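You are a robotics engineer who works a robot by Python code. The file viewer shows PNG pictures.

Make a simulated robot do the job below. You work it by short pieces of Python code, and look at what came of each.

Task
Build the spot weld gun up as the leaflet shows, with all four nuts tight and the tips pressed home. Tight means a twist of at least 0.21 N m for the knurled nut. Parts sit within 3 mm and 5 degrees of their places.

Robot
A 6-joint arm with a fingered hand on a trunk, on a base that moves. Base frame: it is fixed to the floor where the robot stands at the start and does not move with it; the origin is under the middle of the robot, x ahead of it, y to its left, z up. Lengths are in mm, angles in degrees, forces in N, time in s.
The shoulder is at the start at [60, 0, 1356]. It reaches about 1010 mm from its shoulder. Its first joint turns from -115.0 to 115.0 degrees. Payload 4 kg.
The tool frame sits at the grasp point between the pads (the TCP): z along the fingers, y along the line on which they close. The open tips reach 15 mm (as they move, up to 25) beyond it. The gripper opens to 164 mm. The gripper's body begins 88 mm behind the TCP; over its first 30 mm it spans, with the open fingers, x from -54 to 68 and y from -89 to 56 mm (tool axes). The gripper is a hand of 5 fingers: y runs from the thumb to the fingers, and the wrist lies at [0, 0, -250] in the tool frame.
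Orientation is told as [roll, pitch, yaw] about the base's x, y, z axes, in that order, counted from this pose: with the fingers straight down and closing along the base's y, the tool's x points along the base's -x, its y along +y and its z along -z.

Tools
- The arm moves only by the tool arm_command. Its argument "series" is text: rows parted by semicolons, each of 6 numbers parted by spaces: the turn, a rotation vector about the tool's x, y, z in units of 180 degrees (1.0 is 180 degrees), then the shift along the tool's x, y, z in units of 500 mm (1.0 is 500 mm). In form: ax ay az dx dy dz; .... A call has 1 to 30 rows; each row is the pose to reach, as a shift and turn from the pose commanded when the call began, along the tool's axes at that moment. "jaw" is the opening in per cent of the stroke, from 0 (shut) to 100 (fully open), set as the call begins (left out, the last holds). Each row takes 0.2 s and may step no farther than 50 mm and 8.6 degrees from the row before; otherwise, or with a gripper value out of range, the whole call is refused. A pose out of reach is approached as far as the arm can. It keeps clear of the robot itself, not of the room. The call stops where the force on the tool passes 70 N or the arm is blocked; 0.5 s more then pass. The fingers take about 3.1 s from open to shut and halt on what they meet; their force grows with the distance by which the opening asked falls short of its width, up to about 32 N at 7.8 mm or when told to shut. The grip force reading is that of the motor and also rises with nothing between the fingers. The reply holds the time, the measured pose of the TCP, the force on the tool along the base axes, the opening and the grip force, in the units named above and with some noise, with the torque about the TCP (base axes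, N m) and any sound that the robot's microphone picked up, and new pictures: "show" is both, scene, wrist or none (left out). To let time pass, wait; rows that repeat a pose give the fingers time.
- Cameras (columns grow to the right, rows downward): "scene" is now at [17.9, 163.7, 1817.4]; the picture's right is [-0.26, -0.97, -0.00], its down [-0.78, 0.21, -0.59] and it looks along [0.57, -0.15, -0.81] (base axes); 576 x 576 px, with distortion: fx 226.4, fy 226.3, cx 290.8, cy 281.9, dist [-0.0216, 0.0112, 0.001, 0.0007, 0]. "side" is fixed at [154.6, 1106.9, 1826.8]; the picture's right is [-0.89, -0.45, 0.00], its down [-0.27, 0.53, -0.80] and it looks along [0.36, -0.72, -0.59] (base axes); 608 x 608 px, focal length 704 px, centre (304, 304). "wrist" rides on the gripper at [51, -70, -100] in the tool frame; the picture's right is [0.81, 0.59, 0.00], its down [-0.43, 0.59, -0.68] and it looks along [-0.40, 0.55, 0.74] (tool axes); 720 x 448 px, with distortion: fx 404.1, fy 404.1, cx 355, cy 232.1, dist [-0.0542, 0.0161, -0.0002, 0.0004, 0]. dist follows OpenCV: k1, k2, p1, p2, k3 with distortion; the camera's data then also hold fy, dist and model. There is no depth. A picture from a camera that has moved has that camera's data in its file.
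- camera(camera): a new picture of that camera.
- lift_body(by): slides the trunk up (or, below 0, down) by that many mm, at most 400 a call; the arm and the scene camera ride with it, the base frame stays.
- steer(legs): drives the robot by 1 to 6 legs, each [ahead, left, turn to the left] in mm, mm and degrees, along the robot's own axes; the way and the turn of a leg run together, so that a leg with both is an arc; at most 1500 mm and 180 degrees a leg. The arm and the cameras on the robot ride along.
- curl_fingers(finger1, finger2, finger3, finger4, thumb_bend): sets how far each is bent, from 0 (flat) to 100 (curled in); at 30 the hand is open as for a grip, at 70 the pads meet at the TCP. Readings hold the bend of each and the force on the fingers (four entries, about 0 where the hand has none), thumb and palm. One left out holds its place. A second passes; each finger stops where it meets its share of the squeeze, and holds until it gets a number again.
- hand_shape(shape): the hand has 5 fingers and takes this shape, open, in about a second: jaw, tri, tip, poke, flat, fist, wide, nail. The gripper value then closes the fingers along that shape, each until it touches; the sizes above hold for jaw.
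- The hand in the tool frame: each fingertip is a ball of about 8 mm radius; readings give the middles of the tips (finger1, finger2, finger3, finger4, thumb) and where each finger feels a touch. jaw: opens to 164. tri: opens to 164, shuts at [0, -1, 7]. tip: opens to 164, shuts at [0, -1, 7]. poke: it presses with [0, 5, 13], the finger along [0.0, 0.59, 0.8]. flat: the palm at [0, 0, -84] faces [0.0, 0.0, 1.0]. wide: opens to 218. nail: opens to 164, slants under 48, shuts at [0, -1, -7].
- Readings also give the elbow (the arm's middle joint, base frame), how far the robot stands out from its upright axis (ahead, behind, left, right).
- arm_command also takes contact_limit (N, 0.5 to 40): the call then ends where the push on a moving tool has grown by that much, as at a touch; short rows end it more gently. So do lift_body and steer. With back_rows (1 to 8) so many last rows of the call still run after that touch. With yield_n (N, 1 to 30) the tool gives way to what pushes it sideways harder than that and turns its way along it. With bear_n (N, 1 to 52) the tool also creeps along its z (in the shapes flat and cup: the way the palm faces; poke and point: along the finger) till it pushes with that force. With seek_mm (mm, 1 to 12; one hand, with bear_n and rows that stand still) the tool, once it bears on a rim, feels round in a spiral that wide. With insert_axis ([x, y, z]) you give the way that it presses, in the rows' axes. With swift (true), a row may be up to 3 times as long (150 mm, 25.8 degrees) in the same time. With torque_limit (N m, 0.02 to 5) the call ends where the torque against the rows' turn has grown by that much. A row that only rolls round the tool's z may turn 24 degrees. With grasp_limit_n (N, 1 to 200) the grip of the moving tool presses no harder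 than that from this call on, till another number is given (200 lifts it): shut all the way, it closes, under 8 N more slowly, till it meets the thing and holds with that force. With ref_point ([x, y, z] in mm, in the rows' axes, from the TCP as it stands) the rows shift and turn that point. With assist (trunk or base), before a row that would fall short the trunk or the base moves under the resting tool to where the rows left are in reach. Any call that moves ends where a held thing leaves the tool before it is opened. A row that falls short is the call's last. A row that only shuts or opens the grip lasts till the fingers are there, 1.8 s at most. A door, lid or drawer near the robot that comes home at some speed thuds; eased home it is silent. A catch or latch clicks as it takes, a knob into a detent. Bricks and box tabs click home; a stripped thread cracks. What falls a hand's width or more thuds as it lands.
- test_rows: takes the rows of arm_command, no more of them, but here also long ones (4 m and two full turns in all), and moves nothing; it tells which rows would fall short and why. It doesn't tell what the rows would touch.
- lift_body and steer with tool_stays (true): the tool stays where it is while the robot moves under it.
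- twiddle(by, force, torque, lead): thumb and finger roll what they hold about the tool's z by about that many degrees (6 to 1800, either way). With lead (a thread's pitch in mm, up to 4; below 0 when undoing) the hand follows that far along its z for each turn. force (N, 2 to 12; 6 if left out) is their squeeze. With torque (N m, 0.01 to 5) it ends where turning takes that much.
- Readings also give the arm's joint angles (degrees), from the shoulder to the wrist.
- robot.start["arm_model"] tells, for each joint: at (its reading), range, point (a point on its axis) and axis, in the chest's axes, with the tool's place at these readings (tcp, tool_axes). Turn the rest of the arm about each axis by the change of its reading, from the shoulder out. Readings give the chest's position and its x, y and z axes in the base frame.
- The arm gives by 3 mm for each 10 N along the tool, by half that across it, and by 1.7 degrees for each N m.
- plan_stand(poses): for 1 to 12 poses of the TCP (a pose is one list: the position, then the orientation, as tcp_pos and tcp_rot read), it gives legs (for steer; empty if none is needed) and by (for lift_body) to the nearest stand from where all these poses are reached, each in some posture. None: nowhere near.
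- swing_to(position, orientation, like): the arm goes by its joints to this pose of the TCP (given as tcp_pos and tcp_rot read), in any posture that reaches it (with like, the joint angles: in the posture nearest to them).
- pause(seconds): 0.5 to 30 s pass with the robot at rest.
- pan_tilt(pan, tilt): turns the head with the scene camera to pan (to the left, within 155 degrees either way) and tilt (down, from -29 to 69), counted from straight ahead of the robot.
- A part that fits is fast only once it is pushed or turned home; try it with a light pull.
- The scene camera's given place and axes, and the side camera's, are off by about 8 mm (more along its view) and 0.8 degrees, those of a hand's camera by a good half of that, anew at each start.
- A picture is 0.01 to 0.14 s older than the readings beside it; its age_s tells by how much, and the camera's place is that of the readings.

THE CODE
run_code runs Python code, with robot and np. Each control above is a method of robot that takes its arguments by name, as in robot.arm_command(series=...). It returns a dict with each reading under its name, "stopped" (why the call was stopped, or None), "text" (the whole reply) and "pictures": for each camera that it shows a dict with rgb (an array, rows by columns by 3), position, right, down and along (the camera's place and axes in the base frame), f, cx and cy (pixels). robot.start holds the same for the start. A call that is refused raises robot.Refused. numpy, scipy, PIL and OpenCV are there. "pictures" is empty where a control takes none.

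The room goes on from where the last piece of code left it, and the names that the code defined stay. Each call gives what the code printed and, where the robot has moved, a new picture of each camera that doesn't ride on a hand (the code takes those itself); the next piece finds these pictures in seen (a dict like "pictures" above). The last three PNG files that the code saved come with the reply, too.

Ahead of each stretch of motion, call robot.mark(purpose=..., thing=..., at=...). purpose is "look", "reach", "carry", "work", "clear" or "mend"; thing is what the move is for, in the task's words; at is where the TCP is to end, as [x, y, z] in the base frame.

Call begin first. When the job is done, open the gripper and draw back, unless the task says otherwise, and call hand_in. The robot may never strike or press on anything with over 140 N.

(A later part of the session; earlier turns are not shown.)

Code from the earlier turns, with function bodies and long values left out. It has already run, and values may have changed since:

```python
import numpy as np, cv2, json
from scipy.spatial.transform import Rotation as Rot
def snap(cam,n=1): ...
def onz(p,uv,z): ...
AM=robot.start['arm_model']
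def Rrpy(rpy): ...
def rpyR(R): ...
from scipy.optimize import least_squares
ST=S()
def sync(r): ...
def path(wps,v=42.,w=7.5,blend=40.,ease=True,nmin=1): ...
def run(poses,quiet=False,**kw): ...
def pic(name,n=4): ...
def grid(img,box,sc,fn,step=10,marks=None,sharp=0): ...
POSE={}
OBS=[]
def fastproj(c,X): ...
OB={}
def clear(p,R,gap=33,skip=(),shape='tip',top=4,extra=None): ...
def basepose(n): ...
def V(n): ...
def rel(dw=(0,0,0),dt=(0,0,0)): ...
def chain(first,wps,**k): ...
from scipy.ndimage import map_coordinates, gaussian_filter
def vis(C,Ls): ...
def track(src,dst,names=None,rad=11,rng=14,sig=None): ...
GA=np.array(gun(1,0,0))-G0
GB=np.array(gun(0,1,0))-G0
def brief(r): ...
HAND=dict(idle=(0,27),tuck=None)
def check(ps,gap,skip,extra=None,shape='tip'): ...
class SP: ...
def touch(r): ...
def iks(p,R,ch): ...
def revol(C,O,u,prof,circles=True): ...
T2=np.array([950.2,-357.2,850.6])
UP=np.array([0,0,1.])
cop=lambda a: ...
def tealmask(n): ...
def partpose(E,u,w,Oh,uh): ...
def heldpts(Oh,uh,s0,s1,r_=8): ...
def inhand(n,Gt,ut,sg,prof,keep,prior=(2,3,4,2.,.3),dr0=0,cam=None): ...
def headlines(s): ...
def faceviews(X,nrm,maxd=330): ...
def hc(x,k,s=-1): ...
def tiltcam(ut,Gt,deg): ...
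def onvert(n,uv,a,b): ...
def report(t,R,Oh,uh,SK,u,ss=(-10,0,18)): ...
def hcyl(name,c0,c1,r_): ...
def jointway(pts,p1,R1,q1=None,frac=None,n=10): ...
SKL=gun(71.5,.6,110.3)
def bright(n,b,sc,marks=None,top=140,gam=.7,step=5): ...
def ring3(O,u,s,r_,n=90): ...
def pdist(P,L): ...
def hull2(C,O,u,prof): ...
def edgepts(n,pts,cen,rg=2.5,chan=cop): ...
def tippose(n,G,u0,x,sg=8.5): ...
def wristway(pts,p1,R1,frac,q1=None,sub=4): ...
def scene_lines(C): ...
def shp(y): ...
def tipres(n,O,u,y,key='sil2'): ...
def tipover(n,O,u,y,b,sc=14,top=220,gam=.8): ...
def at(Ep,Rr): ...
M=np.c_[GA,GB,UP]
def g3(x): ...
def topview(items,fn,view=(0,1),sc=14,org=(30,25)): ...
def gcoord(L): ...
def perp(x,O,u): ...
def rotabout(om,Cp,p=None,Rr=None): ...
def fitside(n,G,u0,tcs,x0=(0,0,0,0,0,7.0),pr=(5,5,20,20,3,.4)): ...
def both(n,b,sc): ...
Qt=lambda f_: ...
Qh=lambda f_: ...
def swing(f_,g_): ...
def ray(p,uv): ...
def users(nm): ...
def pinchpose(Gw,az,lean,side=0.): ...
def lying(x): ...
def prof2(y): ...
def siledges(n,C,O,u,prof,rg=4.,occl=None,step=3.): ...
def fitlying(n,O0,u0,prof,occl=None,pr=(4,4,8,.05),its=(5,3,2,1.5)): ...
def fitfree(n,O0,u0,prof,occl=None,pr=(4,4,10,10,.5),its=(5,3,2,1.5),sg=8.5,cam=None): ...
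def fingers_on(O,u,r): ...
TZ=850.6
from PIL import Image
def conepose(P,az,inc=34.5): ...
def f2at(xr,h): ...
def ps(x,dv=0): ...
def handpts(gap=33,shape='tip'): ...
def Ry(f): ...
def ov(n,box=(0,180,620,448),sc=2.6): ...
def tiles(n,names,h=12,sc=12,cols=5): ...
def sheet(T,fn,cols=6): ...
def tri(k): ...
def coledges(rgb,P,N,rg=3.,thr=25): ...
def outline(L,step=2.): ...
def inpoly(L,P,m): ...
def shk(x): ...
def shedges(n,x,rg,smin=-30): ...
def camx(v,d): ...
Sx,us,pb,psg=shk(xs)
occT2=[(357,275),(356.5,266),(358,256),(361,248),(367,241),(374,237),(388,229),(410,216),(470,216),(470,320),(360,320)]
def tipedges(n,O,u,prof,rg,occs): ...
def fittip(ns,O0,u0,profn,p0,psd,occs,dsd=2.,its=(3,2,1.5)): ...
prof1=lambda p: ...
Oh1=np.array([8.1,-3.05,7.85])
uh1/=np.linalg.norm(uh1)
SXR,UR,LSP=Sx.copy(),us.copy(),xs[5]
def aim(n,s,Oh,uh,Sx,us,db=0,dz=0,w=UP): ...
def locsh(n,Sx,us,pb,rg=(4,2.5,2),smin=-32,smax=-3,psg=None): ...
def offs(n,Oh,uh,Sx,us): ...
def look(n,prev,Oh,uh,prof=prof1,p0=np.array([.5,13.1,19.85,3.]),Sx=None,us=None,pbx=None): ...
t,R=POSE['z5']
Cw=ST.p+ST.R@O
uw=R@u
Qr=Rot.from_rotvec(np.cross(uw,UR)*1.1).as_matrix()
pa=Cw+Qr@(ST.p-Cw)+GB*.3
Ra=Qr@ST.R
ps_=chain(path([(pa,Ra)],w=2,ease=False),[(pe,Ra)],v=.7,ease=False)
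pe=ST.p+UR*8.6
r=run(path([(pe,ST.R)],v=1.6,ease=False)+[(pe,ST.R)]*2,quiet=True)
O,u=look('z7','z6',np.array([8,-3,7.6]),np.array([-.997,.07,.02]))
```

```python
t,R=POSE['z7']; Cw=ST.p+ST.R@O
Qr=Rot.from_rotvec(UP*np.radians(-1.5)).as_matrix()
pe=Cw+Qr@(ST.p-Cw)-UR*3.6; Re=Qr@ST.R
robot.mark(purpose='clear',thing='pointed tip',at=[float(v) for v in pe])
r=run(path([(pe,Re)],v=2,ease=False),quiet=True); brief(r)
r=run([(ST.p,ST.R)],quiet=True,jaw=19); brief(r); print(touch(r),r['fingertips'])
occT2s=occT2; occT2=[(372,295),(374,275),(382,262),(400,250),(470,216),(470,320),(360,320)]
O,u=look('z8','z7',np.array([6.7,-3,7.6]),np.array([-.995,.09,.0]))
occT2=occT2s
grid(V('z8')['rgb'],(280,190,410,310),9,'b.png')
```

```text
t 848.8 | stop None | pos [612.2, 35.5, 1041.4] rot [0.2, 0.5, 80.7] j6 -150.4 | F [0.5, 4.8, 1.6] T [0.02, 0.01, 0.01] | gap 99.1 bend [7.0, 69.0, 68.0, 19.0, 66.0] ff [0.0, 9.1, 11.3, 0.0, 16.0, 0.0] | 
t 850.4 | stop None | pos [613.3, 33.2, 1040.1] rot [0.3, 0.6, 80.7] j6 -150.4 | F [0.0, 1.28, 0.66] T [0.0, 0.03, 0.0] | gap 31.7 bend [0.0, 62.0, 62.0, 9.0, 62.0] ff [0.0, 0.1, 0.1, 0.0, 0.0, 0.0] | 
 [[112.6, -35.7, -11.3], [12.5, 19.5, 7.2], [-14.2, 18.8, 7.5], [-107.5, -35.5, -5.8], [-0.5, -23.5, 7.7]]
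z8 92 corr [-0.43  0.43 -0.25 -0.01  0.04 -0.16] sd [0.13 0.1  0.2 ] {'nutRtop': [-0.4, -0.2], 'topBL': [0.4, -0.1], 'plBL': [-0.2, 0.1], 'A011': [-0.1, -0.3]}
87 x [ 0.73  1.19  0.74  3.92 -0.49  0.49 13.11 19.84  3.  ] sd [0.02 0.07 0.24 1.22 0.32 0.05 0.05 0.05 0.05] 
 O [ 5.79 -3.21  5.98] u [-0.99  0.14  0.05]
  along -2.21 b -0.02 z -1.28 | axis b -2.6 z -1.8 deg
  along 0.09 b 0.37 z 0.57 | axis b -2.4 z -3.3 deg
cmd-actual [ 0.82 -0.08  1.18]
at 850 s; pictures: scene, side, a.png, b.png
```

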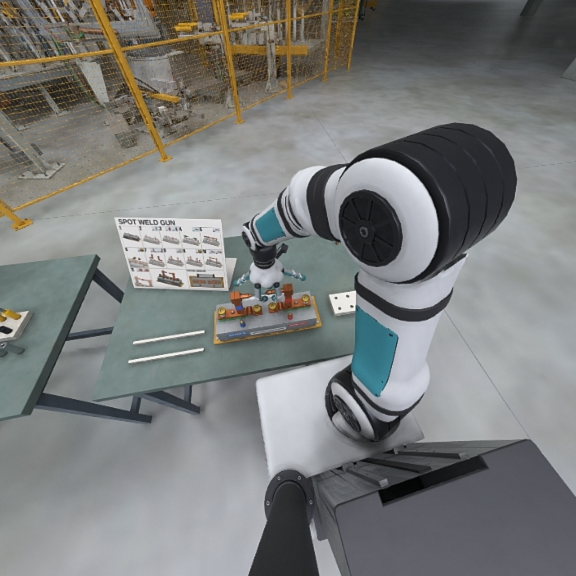

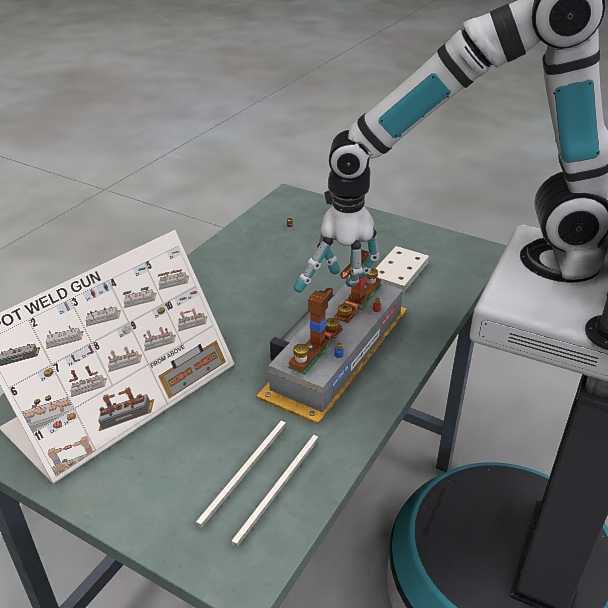

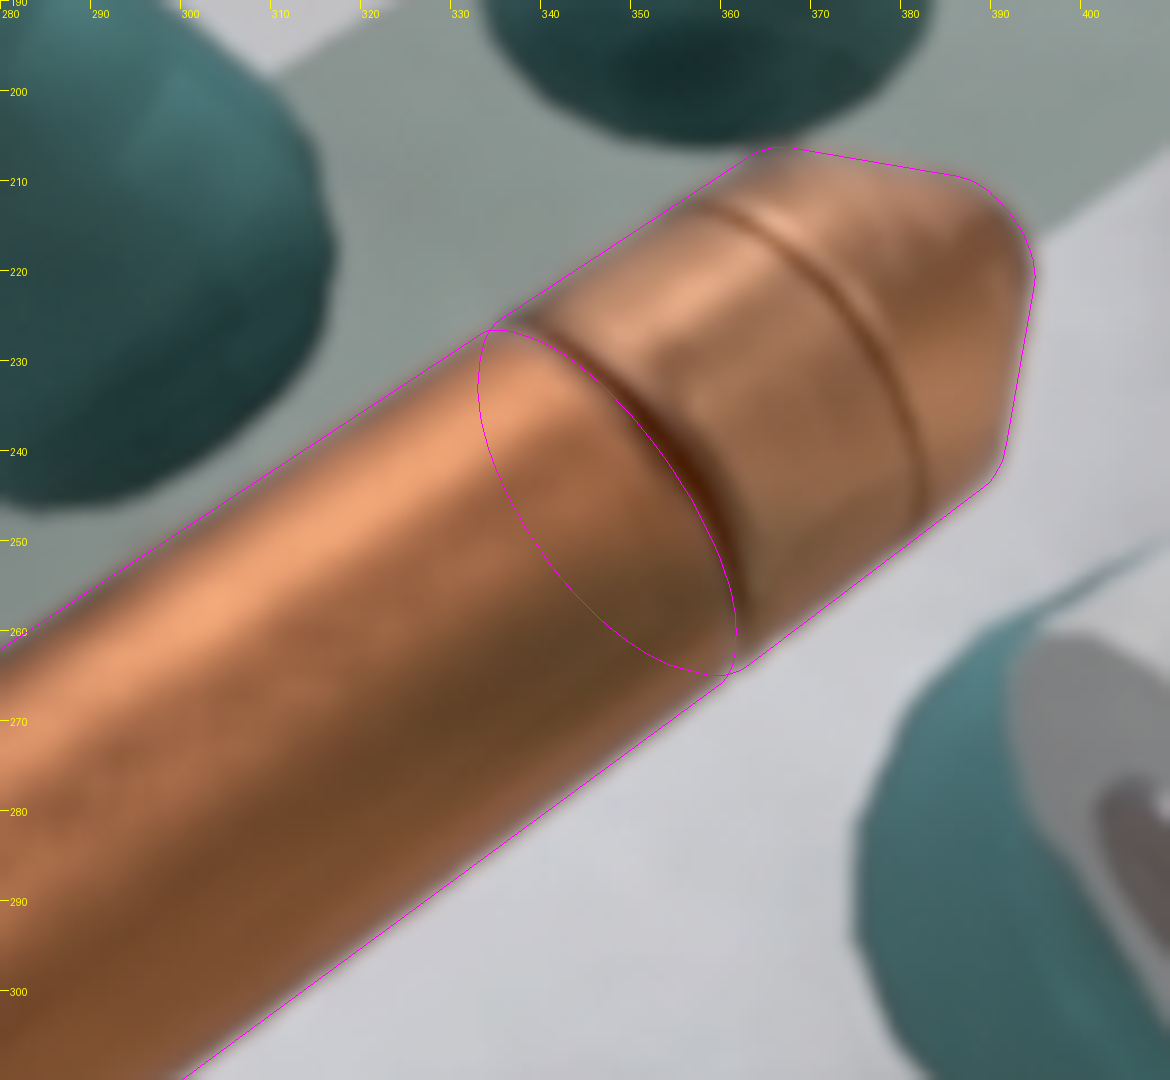

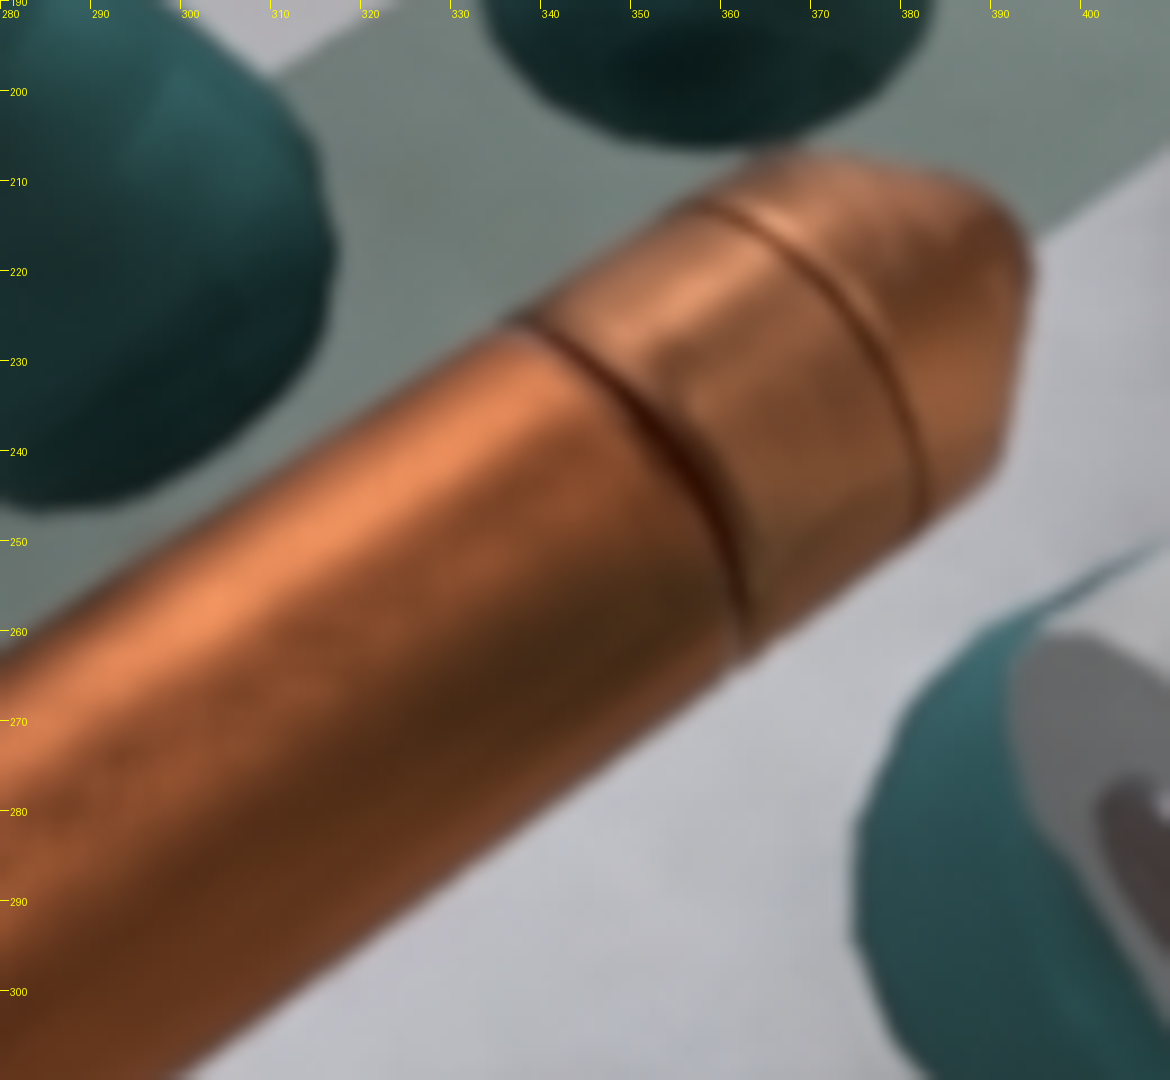

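```python
hcyl('tipR',SXR,SXR+UR*20,8)
for k in('aRpost','aRhead','shankR'):
    o=list(OB[k]); o[1]=o[1]-GA*1.2+GB*(.9 if k=='shankR' else .3); OB[k]=tuple(o)
o=OB['table']; print(o); print(OB['tip2'],OB['holder'])
ch=np.array(ST.r['chest position'])
for yaw in (30,0,-30,-60,-93):
    for P in (T2+np.array([0,0,16]),):
        print(yaw,iks(P,Rrpy([0,0,yaw]),ch))
pL,RL=partpose(SKL-GA*45,-GA,UP,np.array([10,-3,8.]),np.array([-1.,0,0])); print(pL,rpyR(RL),iks(pL,RL,ch))
print(ST.r['joint angles'],AM['range'])
# flat tip seen in y6
C=V('y6'); grid(C['rgb'],(650,30,720,100),10,'a.png',marks=vis(C,revol(C,T2,UP,[(0,8),(20,8)])))
```

```text
('b', array([770. ,  30. , 830.5]), array([355., 590.,  20.]), array([[ 1.  ,  0.06,  0.  ],
       [-0.06,  1.  , -0.  ],
       [-0.  ,  0.  ,  1.  ]]))
('c', array([ 950.2, -357.2,  859.8]), 8, 9.199999999999989) ('b', array([ 605., -282.,  861.]), array([48. , 74. , 10.5]), array([[ 1.  ,  0.06,  0.  ],
       [-0.06,  1.  , -0.  ],
       [-0.  ,  0.  ,  1.  ]]))
30 None
0 None
-30 None
-60 None
-93 None
[ 618.89   75.44 1041.28] [  0.     0.   -93.31] (np.float64(23.699129312951058), array([-24.72,  10.68,   0.  , 123.3 ,   0.07,  46.03,  27.98]))
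[-19.5, 8.0, 0.0, 126.9, -0.5, 45.5, -150.4] [[-112.0, 112.0], [-18.0, 155.0], [0.0, 0.0], [2.0, 147.0], [-164.0, 164.0], [-81.0, 81.0], [-172.0, 172.0]]
at 850 s; pictures: a.png
```

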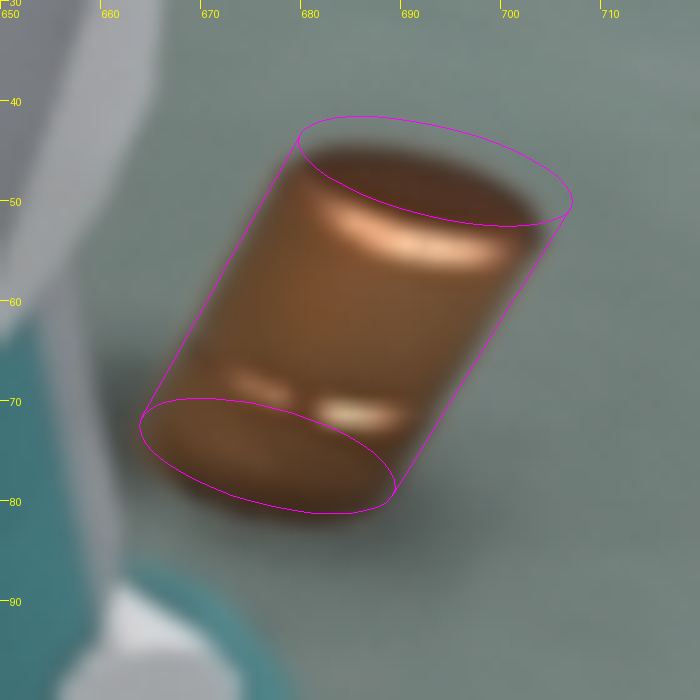

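```python
sp=snap('side',3); Image.fromarray(sp['rgb']).crop((330,250,608,608)).resize((834,1074),Image.LANCZOS).save('a.png')
for uv in((443,468),(436,466),(450,466)): print(onz(sp,uv,0))
print(onz(sp,(505,244),850.6),onz(sp,(283,184),850.6))
print([np.round(p) for p in AM['point']])
for dx,dy in((0,0),(30,-110),(40,-100),(60,-80),(80,-60),(100,0),(0,-160)):
    c2=ch+np.array([dx,dy,0]); a=iks(T2+np.array([0,0,16]),Rrpy([0,0,-20]),c2); b=iks(pL,RL,c2)
    print(dx,dy,None if a is None else a[1].round(),None if b is None else b[1].round())
print(robot.plan_stand(poses=[[950,-357,866,0,0,-20],[619,75,1041,0,0,-93.3]])['text'])
```

```text
[ 449.42 -488.28    0.  ]
[ 472.82 -485.91   -0.  ]
[ 431.32 -507.04   -0.  ]
[ 402.34 -546.39  850.6 ] [1087.39 -585.04  850.6 ]
[array([  59.,    1., -100.]), array([59.,  1.,  0.]), array([ 90., -50.,  88.]), array([ 180., -197.,  269.]), array([ 229., -276.,  171.]), array([ 293., -382.,  -75.]), array([ 293., -382., -145.])]
0 0 None [-25.  11.   0. 123.   0.  46.  28.]
30 -110 [ 12.  67.   0.  56.   0.  57. -82.] [-39.  15.   0. 117.   0.  48.  42.]
40 -100 [ 13.  66.   0.  59.   0.  55. -83.] [-39.  13.   0. 120.   0.  47.  42.]
60 -80 [ 15.  63.   0.  64.   0.  53. -85.] [-38.   9.   0. 125.   0.  46.  42.]
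80 -60 [ 17.  61.   0.  69.   0.  51. -87.] [-38.   6.   0. 130.   0.  45.  41.]
100 0 [ 23.  61.   0.  68.   0.  51. -93.] [-32.  -2.   0. 138.   0.  43.  35.]
0 -160 [  8.  72.   0.  47.   0.  61. -78.] [-41.  23.   0. 106.   0.  51.  45.]
legs: [[150.0, 0.0, 0.0]]
by: 0.0
at 850 s; pictures: scene, side, a.png
```

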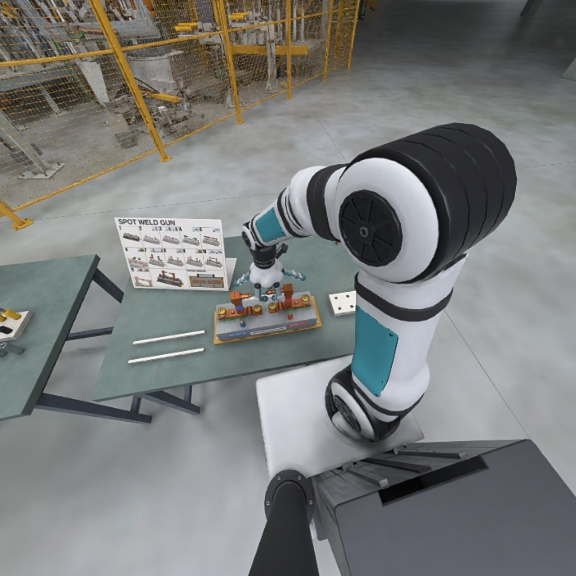

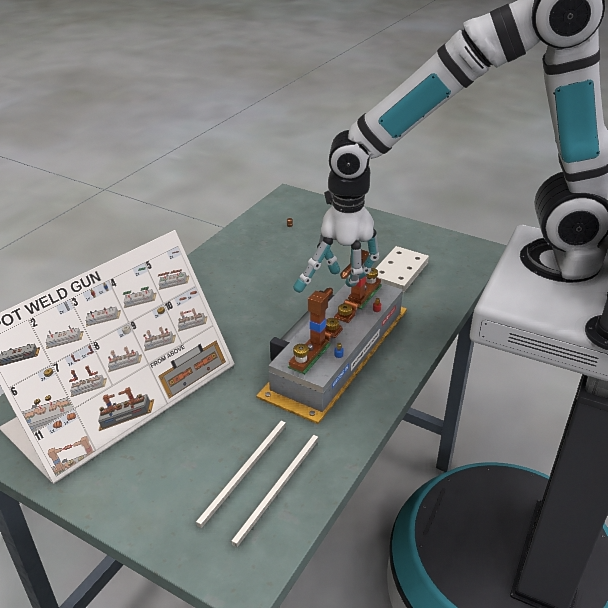

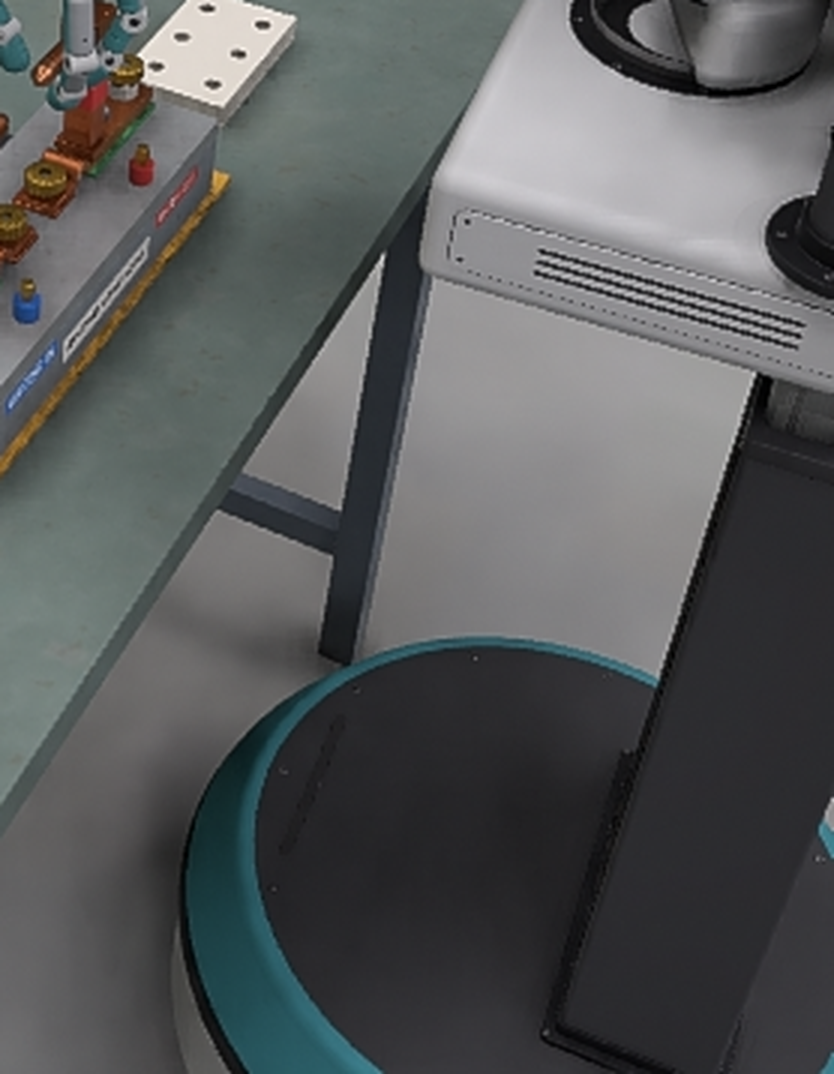

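```python
YW=-20.; Rg=Rrpy([0,0,YW]); P1=np.array([858.,-345.,935.])
y0=rpyR(ST.R)[2]
def Ry(f): return Rrpy([0,0,y0+(YW-y0)*f])
HAND['b1']=0; HAND['b4']=8
psa=path([(ST.p+UP*30,ST.R)],v=14,ease=False)
psb=chain(psa,[(ST.p+np.array([18,-10,62]),Ry(.06)),(np.array([740,-130,1095.]),Ry(.45)),(P1+np.array([-15,20,50]),Ry(.92)),(P1,Rg)],blend=50)
check(psb,31,(),shape='tipf'); check(psb[4:],66,(),shape='tipf')
robot.mark(purpose='clear',thing='pointed tip',at=[float(v) for v in psa[-1][0]])
r=run(psa,quiet=True); brief(r); pic('z9',4)
robot.mark(purpose='reach',thing='flat tip',at=[float(v) for v in P1])
r=run(psb[len(psa):],quiet=True,jaw=40); brief(r)
if r['stopped'] is None:
    pic('f0',4)
    robot.mark(purpose='reach',thing='flat tip',at=[float(v) for v in P1+np.array([80,-40,0])])
    r=robot.steer(legs=[[80,-40,0]]); sync(r); brief(r); print(r['robot x, y, heading'],r['chest position'],r['fingertips'])
    pic('f1',6); Image.fromarray(V('f1')['rgb']).resize((1440,896),Image.LANCZOS).save('f1.png')
Image.fromarray(V('z9')['rgb']).resize((1440,896),Image.LANCZOS).save('z9.png')
```

```text
18 rows [(3.6, 'tipR', 'f3', 0), (5.3, 'shankR', 'th', 0), (22.4, 'aLhead', 'f4', 0), (24.8, 'aRhead', 'f2', 0), (50.3, 'shankL', 'f3', 3)] | ik True min [ -20.    4.    0.   69.   -0.   47. -150.] max [ 21.  55.   0. 127.   0.  57. -91.]
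14 rows [(11.3, 'tipR', 'f3', 0), (15.4, 'shankR', 'f2', 0), (16.6, 'aRhead', 'f2', 0), (32.1, 'shankL', 'f3', 0), (65.7, 'aRpost', 'f2', 1)] | ik True min [ -15.    5.    0.   69.    0.   55. -145.] max [ 21.  55.   0. 120.   0.  57. -91.]
t 851.5 | stop None | pos [613.0, 34.5, 1070.9] rot [0.2, 0.6, 80.7] j6 -150.4 | F [-0.2, -0.4, -1.3] T [-0.02, -0.01, 0.02] | gap 31.7 bend [0.0, 62.0, 62.0, 10.0, 62.0] ff [0.1, 0.0, 0.1, 0.1, 0.1, 0.0] | 
t 855.5 | stop None | pos [859.4, -346.3, 932.9] rot [0.2, 0.0, -19.9] j6 -91.8 | F [0.0, 0.1, 0.1] T [0.03, 0.01, 0.01] | gap 65.9 bend [0.0, 54.0, 54.0, 10.0, 54.0] ff [0.0, 0.0, 0.1, 0.0, 0.0, 0.1] | 
t 857.1 | stop None | pos [940.6, -384.5, 931.6] rot [0.2, 0.0, -19.9] j6 -91.8 | F [-0.5, -0.5, 0.8] T [-0.01, -0.03, 0.01] | gap 65.9 bend [0.0, 54.0, 54.0, 10.0, 54.0] ff [0.0, 0.1, 0.1, 0.0, 0.1, 0.0] | 
[255.8, -144.9, 0.4] [261.1, -142.4, 1205.6] [[112.6, -35.7, -11.3], [24.3, 33.5, 6.5], [-23.6, 34.3, 7.5], [-107.0, -33.9, -4.7], [0.5, -41.4, 6.7]]
at 857 s; pictures: scene, side, f1.png, z9.png
```

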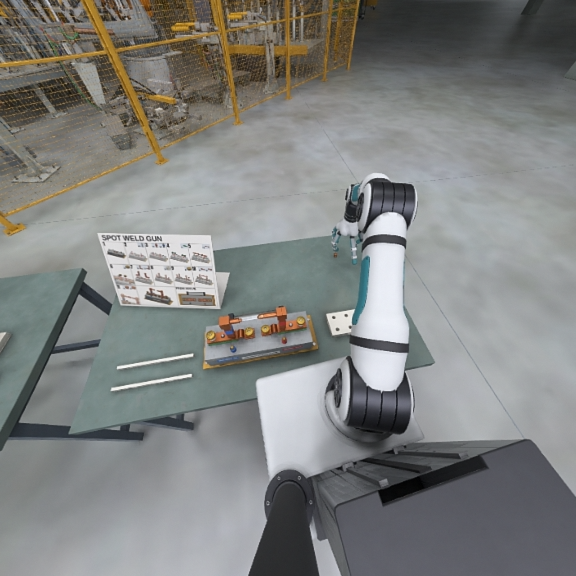

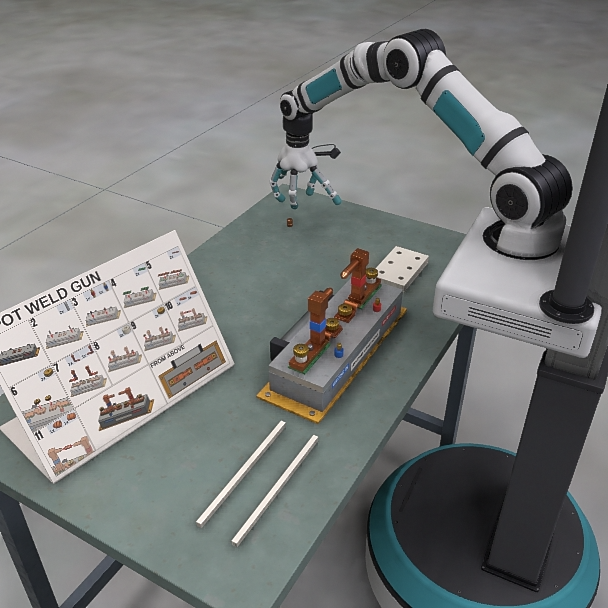

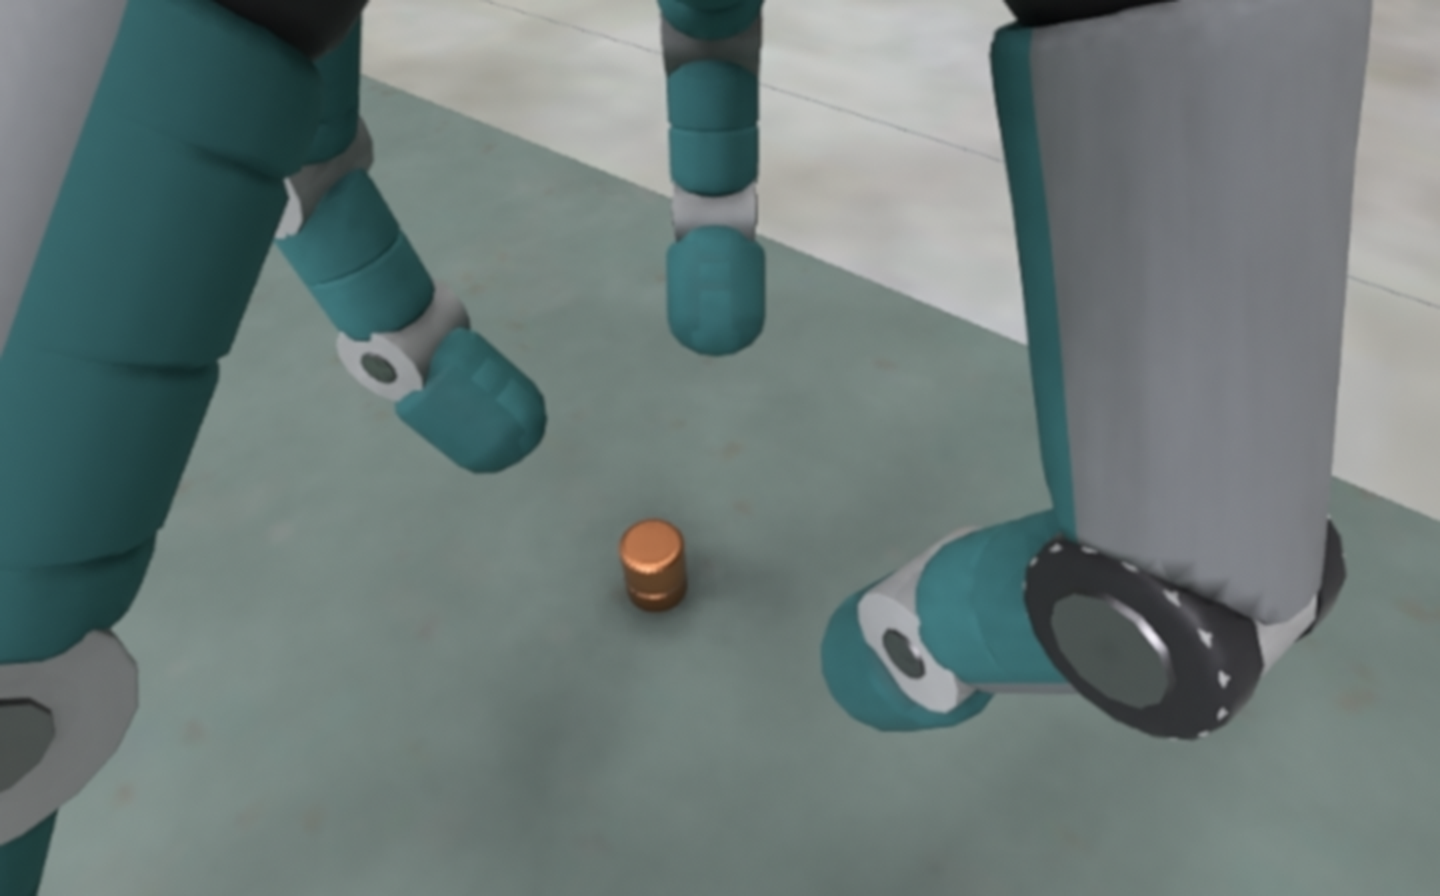

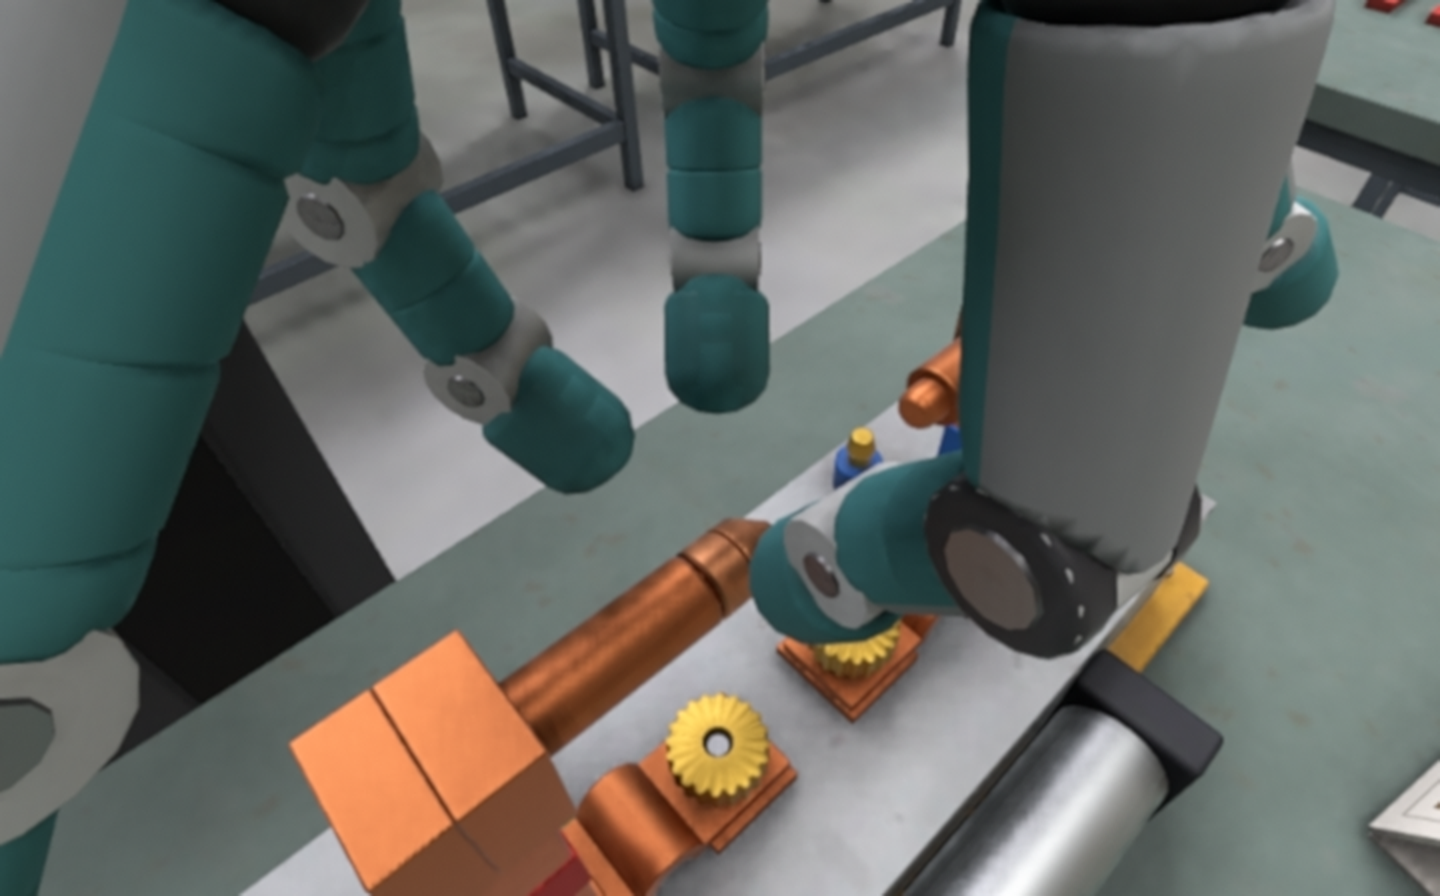

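```python
prof2=lambda p:[(0,7.83-p[0]),(p[0],7.83),(p[1]-p[2],7.83),(p[1],7.83-p[2])]
def wedges(n,O,u,prof,rg,occs=()):
    C=V(n); P,N=outline(hull2(C,O,u,prof),1.5); Q,ok=coledges(C['rgb'],P,N,rg,18)
    for oc in occs: ok&=~inpoly(oc,P,-1.5)
    return Q[ok]
def fitstand(n,P,p0,zsd=.3,its=(8,5,3,2,1.5),occs=()):
    x=np.r_[P,p0]; C=V(n)
    for rg in its:
        Q=wedges(n,x[:3],UP,prof2(x[3:]),rg,occs)
        s_=least_squares(lambda x:np.r_[pdist(Q,hull2(C,x[:3],UP,prof2(x[3:])))/.4,(x[2]-P[2])/zsd,(x[3:]-p0)/np.array([.1,1.5,.3])],x,loss='soft_l1'); x=s_.x
    print(n,len(Q),x.round(2),'med',np.median(np.abs(s_.fun[:-4])*.4).round(2)); return x,Q
C=V('f1'); P=onz(C,(328,291),TZ); print(P)
x,Q=fitstand('f1',P,np.array([.5,18.5,1.2]))
a=grid(C['rgb'],(300,250,360,315),12,None,marks=[hull2(C,x[:3],UP,prof2(x[3:]))]+list(Q))
C0=V('f0'); uv=fastproj(C0,x[:3]+UP*9)[0]; print(uv); b=grid(C0['rgb'],(int(uv[0])-30,int(uv[1])-32,int(uv[0])+30,int(uv[1])+33),12,None,marks=[hull2(C0,x[:3],UP,prof2(x[3:]))])
sheet([a,b],'a.png',2)
```

```text
[ 606.3  -346.97  850.6 ]
f1 62 [ 607.71 -348.4   850.6     0.51   14.8     1.26] med 0.31
[-19196.86  29063.82]
at 857 s; pictures: a.png
```

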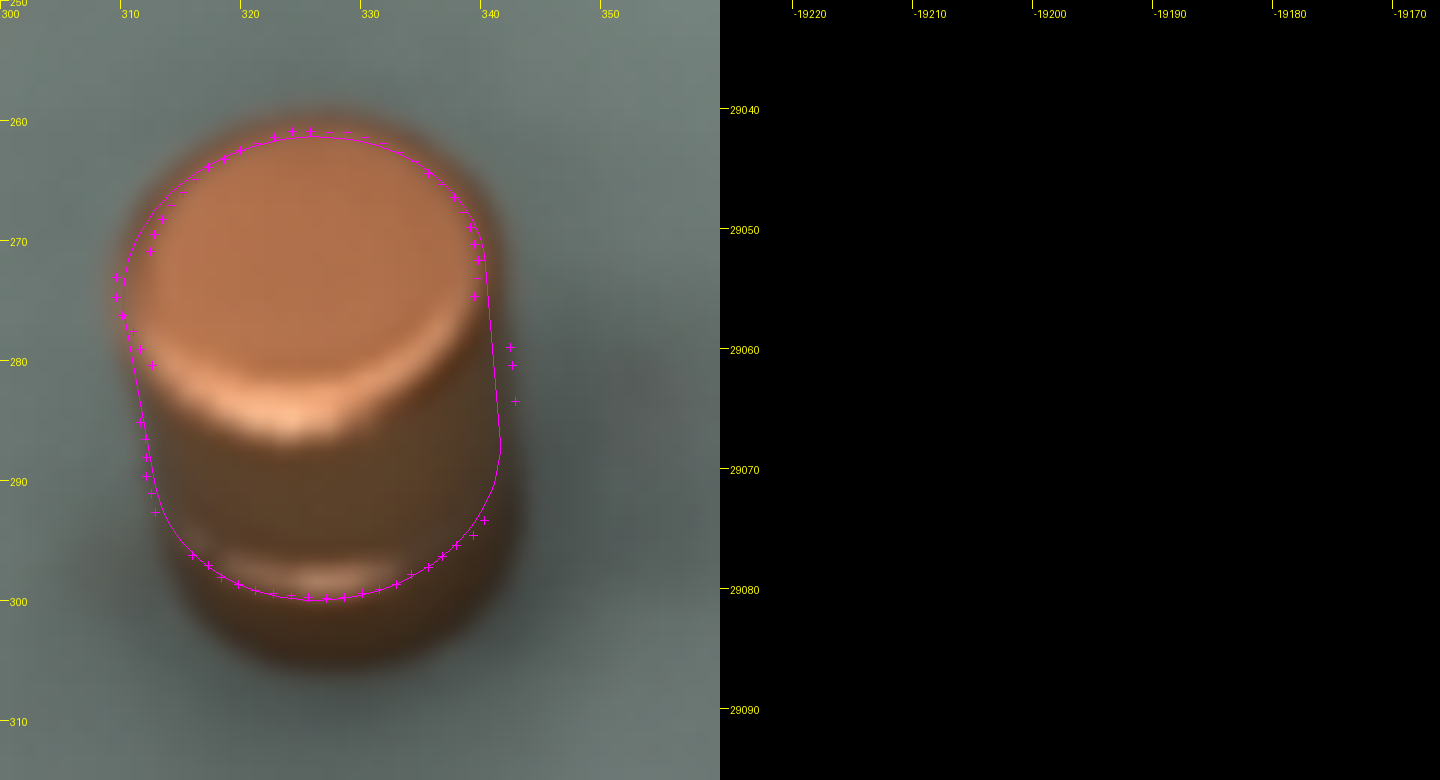

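```python
for n in('f0','f1'):
    POSE.pop(n,None); OBS[:]=[o for o in OBS if o[0]!=n]
def wedges(n,O,u,prof,rg,occs=()):
    C=V(n); P,N=outline(hull2(C,O,u,prof),1.5); a=C['rgb'].astype(float); G=gaussian_filter((a[...,0]-a[...,1])/(a[...,0]+a[...,1]+25)*200,.5)
    q=np.arange(-rg-1,rg+1.01,.1); xy=P[:,None]+q[None,:,None]*N[:,None]; pr=map_coordinates(G,[xy[...,1]-.5,xy[...,0]-.5],order=3); d=pr[:,:-20]-pr[:,20:]; i=d.argmax(1)
    Q=P+q[10:-10][i][:,None]*N; ok=(d.max(1)>7)&(i>0)&(i<d.shape[1]-1)
    for oc in occs: ok&=~inpoly(oc,P,-1.5)
    return Q[ok]
C=V('f1'); P=onz(C,(328,294),TZ); print(P)
x,Q=fitstand('f1',P,np.array([.5,18.5,1.2]),its=(4,3,2,1.5))
a=grid(C['rgb'],(300,250,360,315),12,None,marks=[hull2(C,x[:3],UP,prof2(x[3:]))]+list(Q))
C0=V('f0'); uv=fastproj(C0,x[:3]+UP*9)[0]; print(uv); b=grid(C0['rgb'],(int(uv[0])-30,int(uv[1])-32,int(uv[0])+30,int(uv[1])+33),12,None,marks=[hull2(C0,x[:3],UP,prof2(x[3:]))])
sheet([a,b],'a.png',2); t,R=basepose('f1'); print((x[:3]-t)@R)
```

```text
[ 950.3 -358.5  850.6]
f1 87 [ 952.01 -357.32  848.19    0.46   19.85    1.16] med 0.2
[465.27 216.98]
[-1.06 29.3  83.67]
at 857 s; pictures: a.png
```

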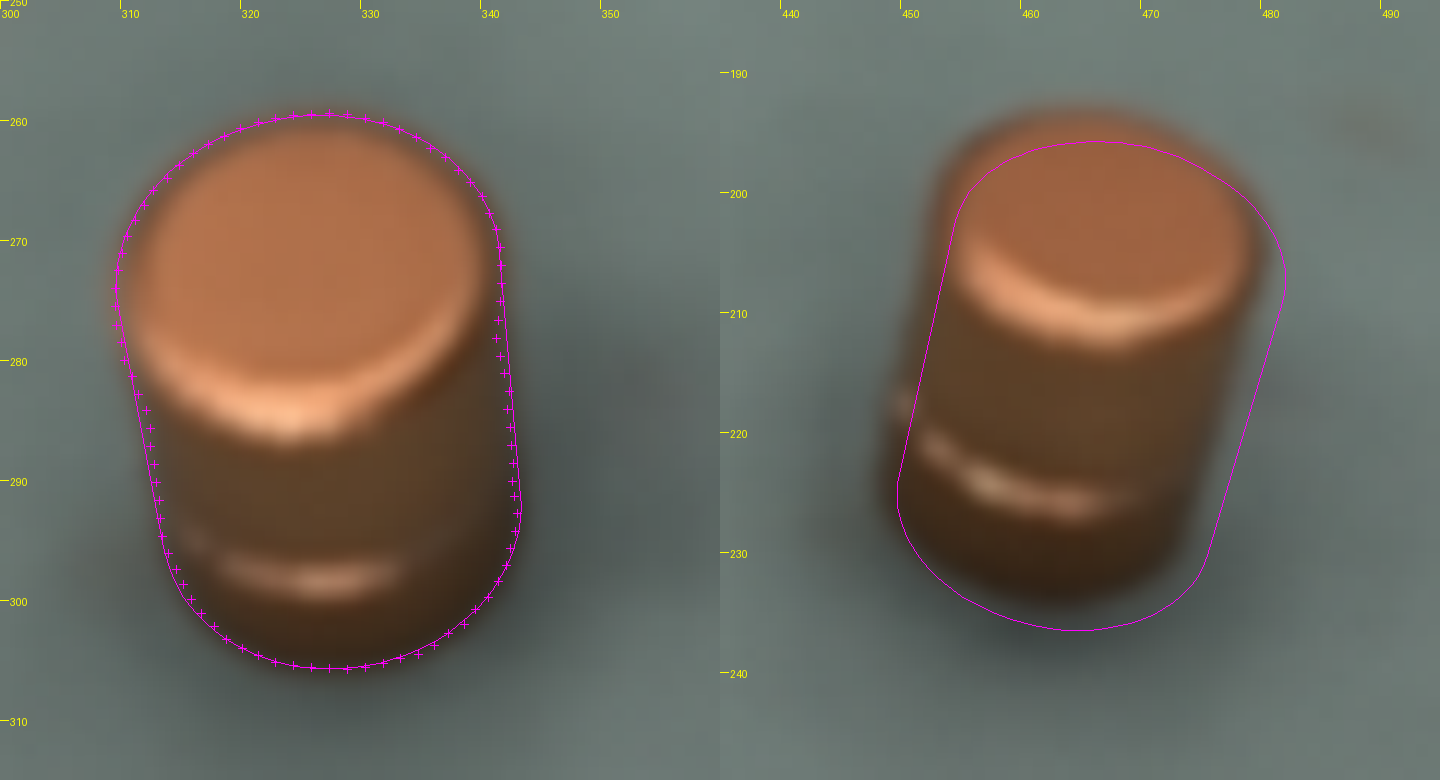

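```python
x,Q=fitstand('f1',np.r_[P[:2],850.3],np.array([.5,19.7,1.2]),zsd=.02,its=(4,3,2,1.5)); PF=x[:3].copy()
F2=np.array([24.3,33.5,6.5]); Rg=Rrpy([0,0,YW]); dcmd=ST.p-t
p3=PF+Rg[:,0]*22+UP*15.5-Rg@F2
robot.mark(purpose='reach',thing='flat tip',at=[float(v) for v in p3])
r=run(path([(p3+UP*22,Rg),(p3,Rg)],v=18,blend=14),quiet=True); brief(r); print(r['fingertips'],p3)
pic('ft2',6); POSE.pop('ft2',None); t,R=basepose('ft2')
x,Q=fitstand('ft2',PF,np.array([.5,19.7,1.2]),zsd=.3,its=(7,4,3,2,1.5)); print((x[:3]-t)@R)
C=V('ft2'); grid(C['rgb'],(190,150,370,260),7,'a.png',marks=[hull2(C,x[:3],UP,prof2(x[3:]))])
```

```text
f1 87 [ 951.14 -358.16  850.3     0.45   19.37    1.21] med 0.2
t 858.4 | stop None | pos [939.9, -389.9, 873.3] rot [0.2, 0.0, -19.9] j6 -92.3 | F [0.0, -0.4, -0.5] T [0.01, -0.02, -0.02] | gap 65.9 bend [0.0, 54.0, 54.0, 10.0, 54.0] ff [0.0, 0.0, 0.1, 0.0, 0.0, 0.0] | 
[[112.6, -35.7, -11.3], [24.3, 33.5, 6.5], [-23.6, 34.3, 7.5], [-107.0, -33.9, -4.7], [0.5, -41.4, 6.7]] [ 941.84 -390.43  872.3 ]
ft2 114 [ 951.15 -355.07  846.5     0.46   20.51    1.12] med 0.1
[ 1.71 35.74 26.78]
at 858 s; pictures: scene, side, a.png
```

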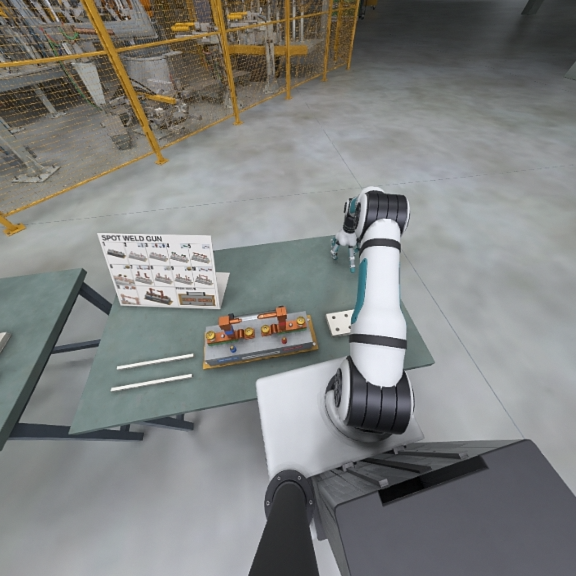

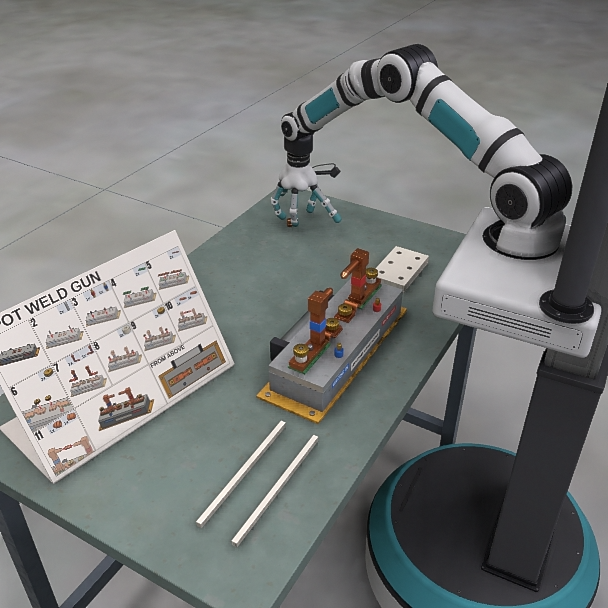

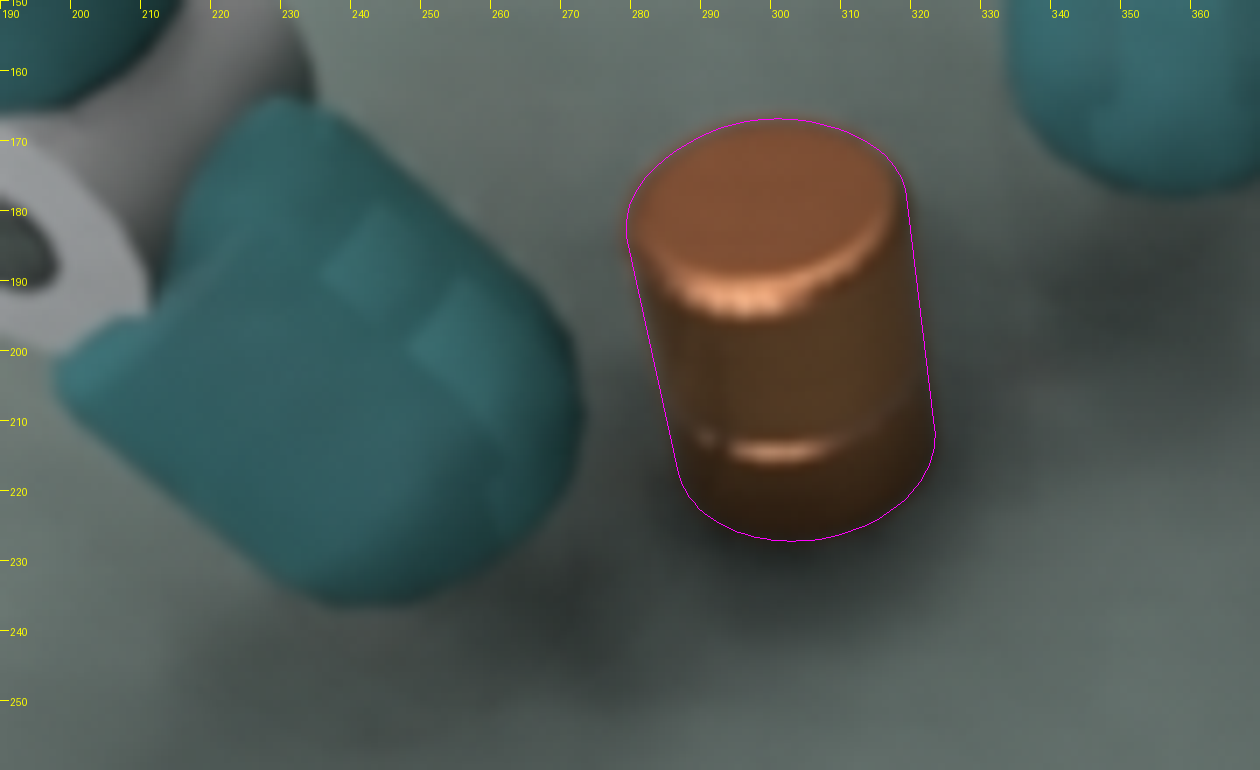

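```python
x,Q=fitstand('ft2',np.r_[x[:2],850.3],np.array([.5,19.9,1.2]),zsd=.005,its=(4,3,2,1.5)); Pt=(x[:3]-t)@R; print(Pt); PF=x[:3].copy()
def at(xp,h): return rel(dt=((Pt[0]-7.9)-xp-F2[0],Pt[1]-1.5-F2[1],Pt[2]-h-F2[2]))
wp=[(at(-27.2,13.2),ST.R),(at(-25.3,13.2),ST.R)]
for th in np.radians(np.arange(0,57,5.6)):
    h=14-3*th; wp.append((at(-24*np.cos(th)+h*np.sin(th),24*np.sin(th)+h*np.cos(th)),ST.R))
print(np.round([(p-ST.p)@ST.R for p,_ in wp],1))
robot.mark(purpose='work',thing='flat tip',at=[float(v) for v in wp[-1][0]])
r=run([((ST.p+wp[0][0])/2,ST.R)]+wp,quiet=True); brief(r); print(touch(r))
pic('ft3',6); Image.fromarray(V('ft3')['rgb']).resize((1440,896),Image.LANCZOS).save('a.png')
```

```text
ft2 82 [ 952.25 -353.93  850.3     0.55   15.45    1.12] med 0.16
[ 1.07 37.2  22.99]
[[ -3.9   2.2   3.3]
 [ -5.8   2.2   3.3]
 [ -7.1   2.2   2.5]
 [ -8.6   2.2   0.5]
 [-10.2   2.2  -1.3]
 [-11.9   2.2  -3. ]
 [-13.8   2.2  -4.5]
 [-15.8   2.2  -5.8]
 [-17.9   2.2  -7. ]
 [-20.1   2.2  -7.9]
 [-22.3   2.2  -8.7]
 [-24.6   2.2  -9.2]
 [-26.9   2.2  -9.6]]
t 861.5 | stop None | pos [967.1, -398.4, 883.0] rot [0.2, 0.0, -19.9] j6 -92.0 | F [-0.3, 0.2, -0.4] T [0.03, -0.01, -0.01] | gap 65.9 bend [0.0, 54.0, 54.0, 10.0, 54.0] ff [0.0, 0.0, 0.0, 0.0, 0.1, 0.0] |
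at 862 s; pictures: scene, side, a.png
```

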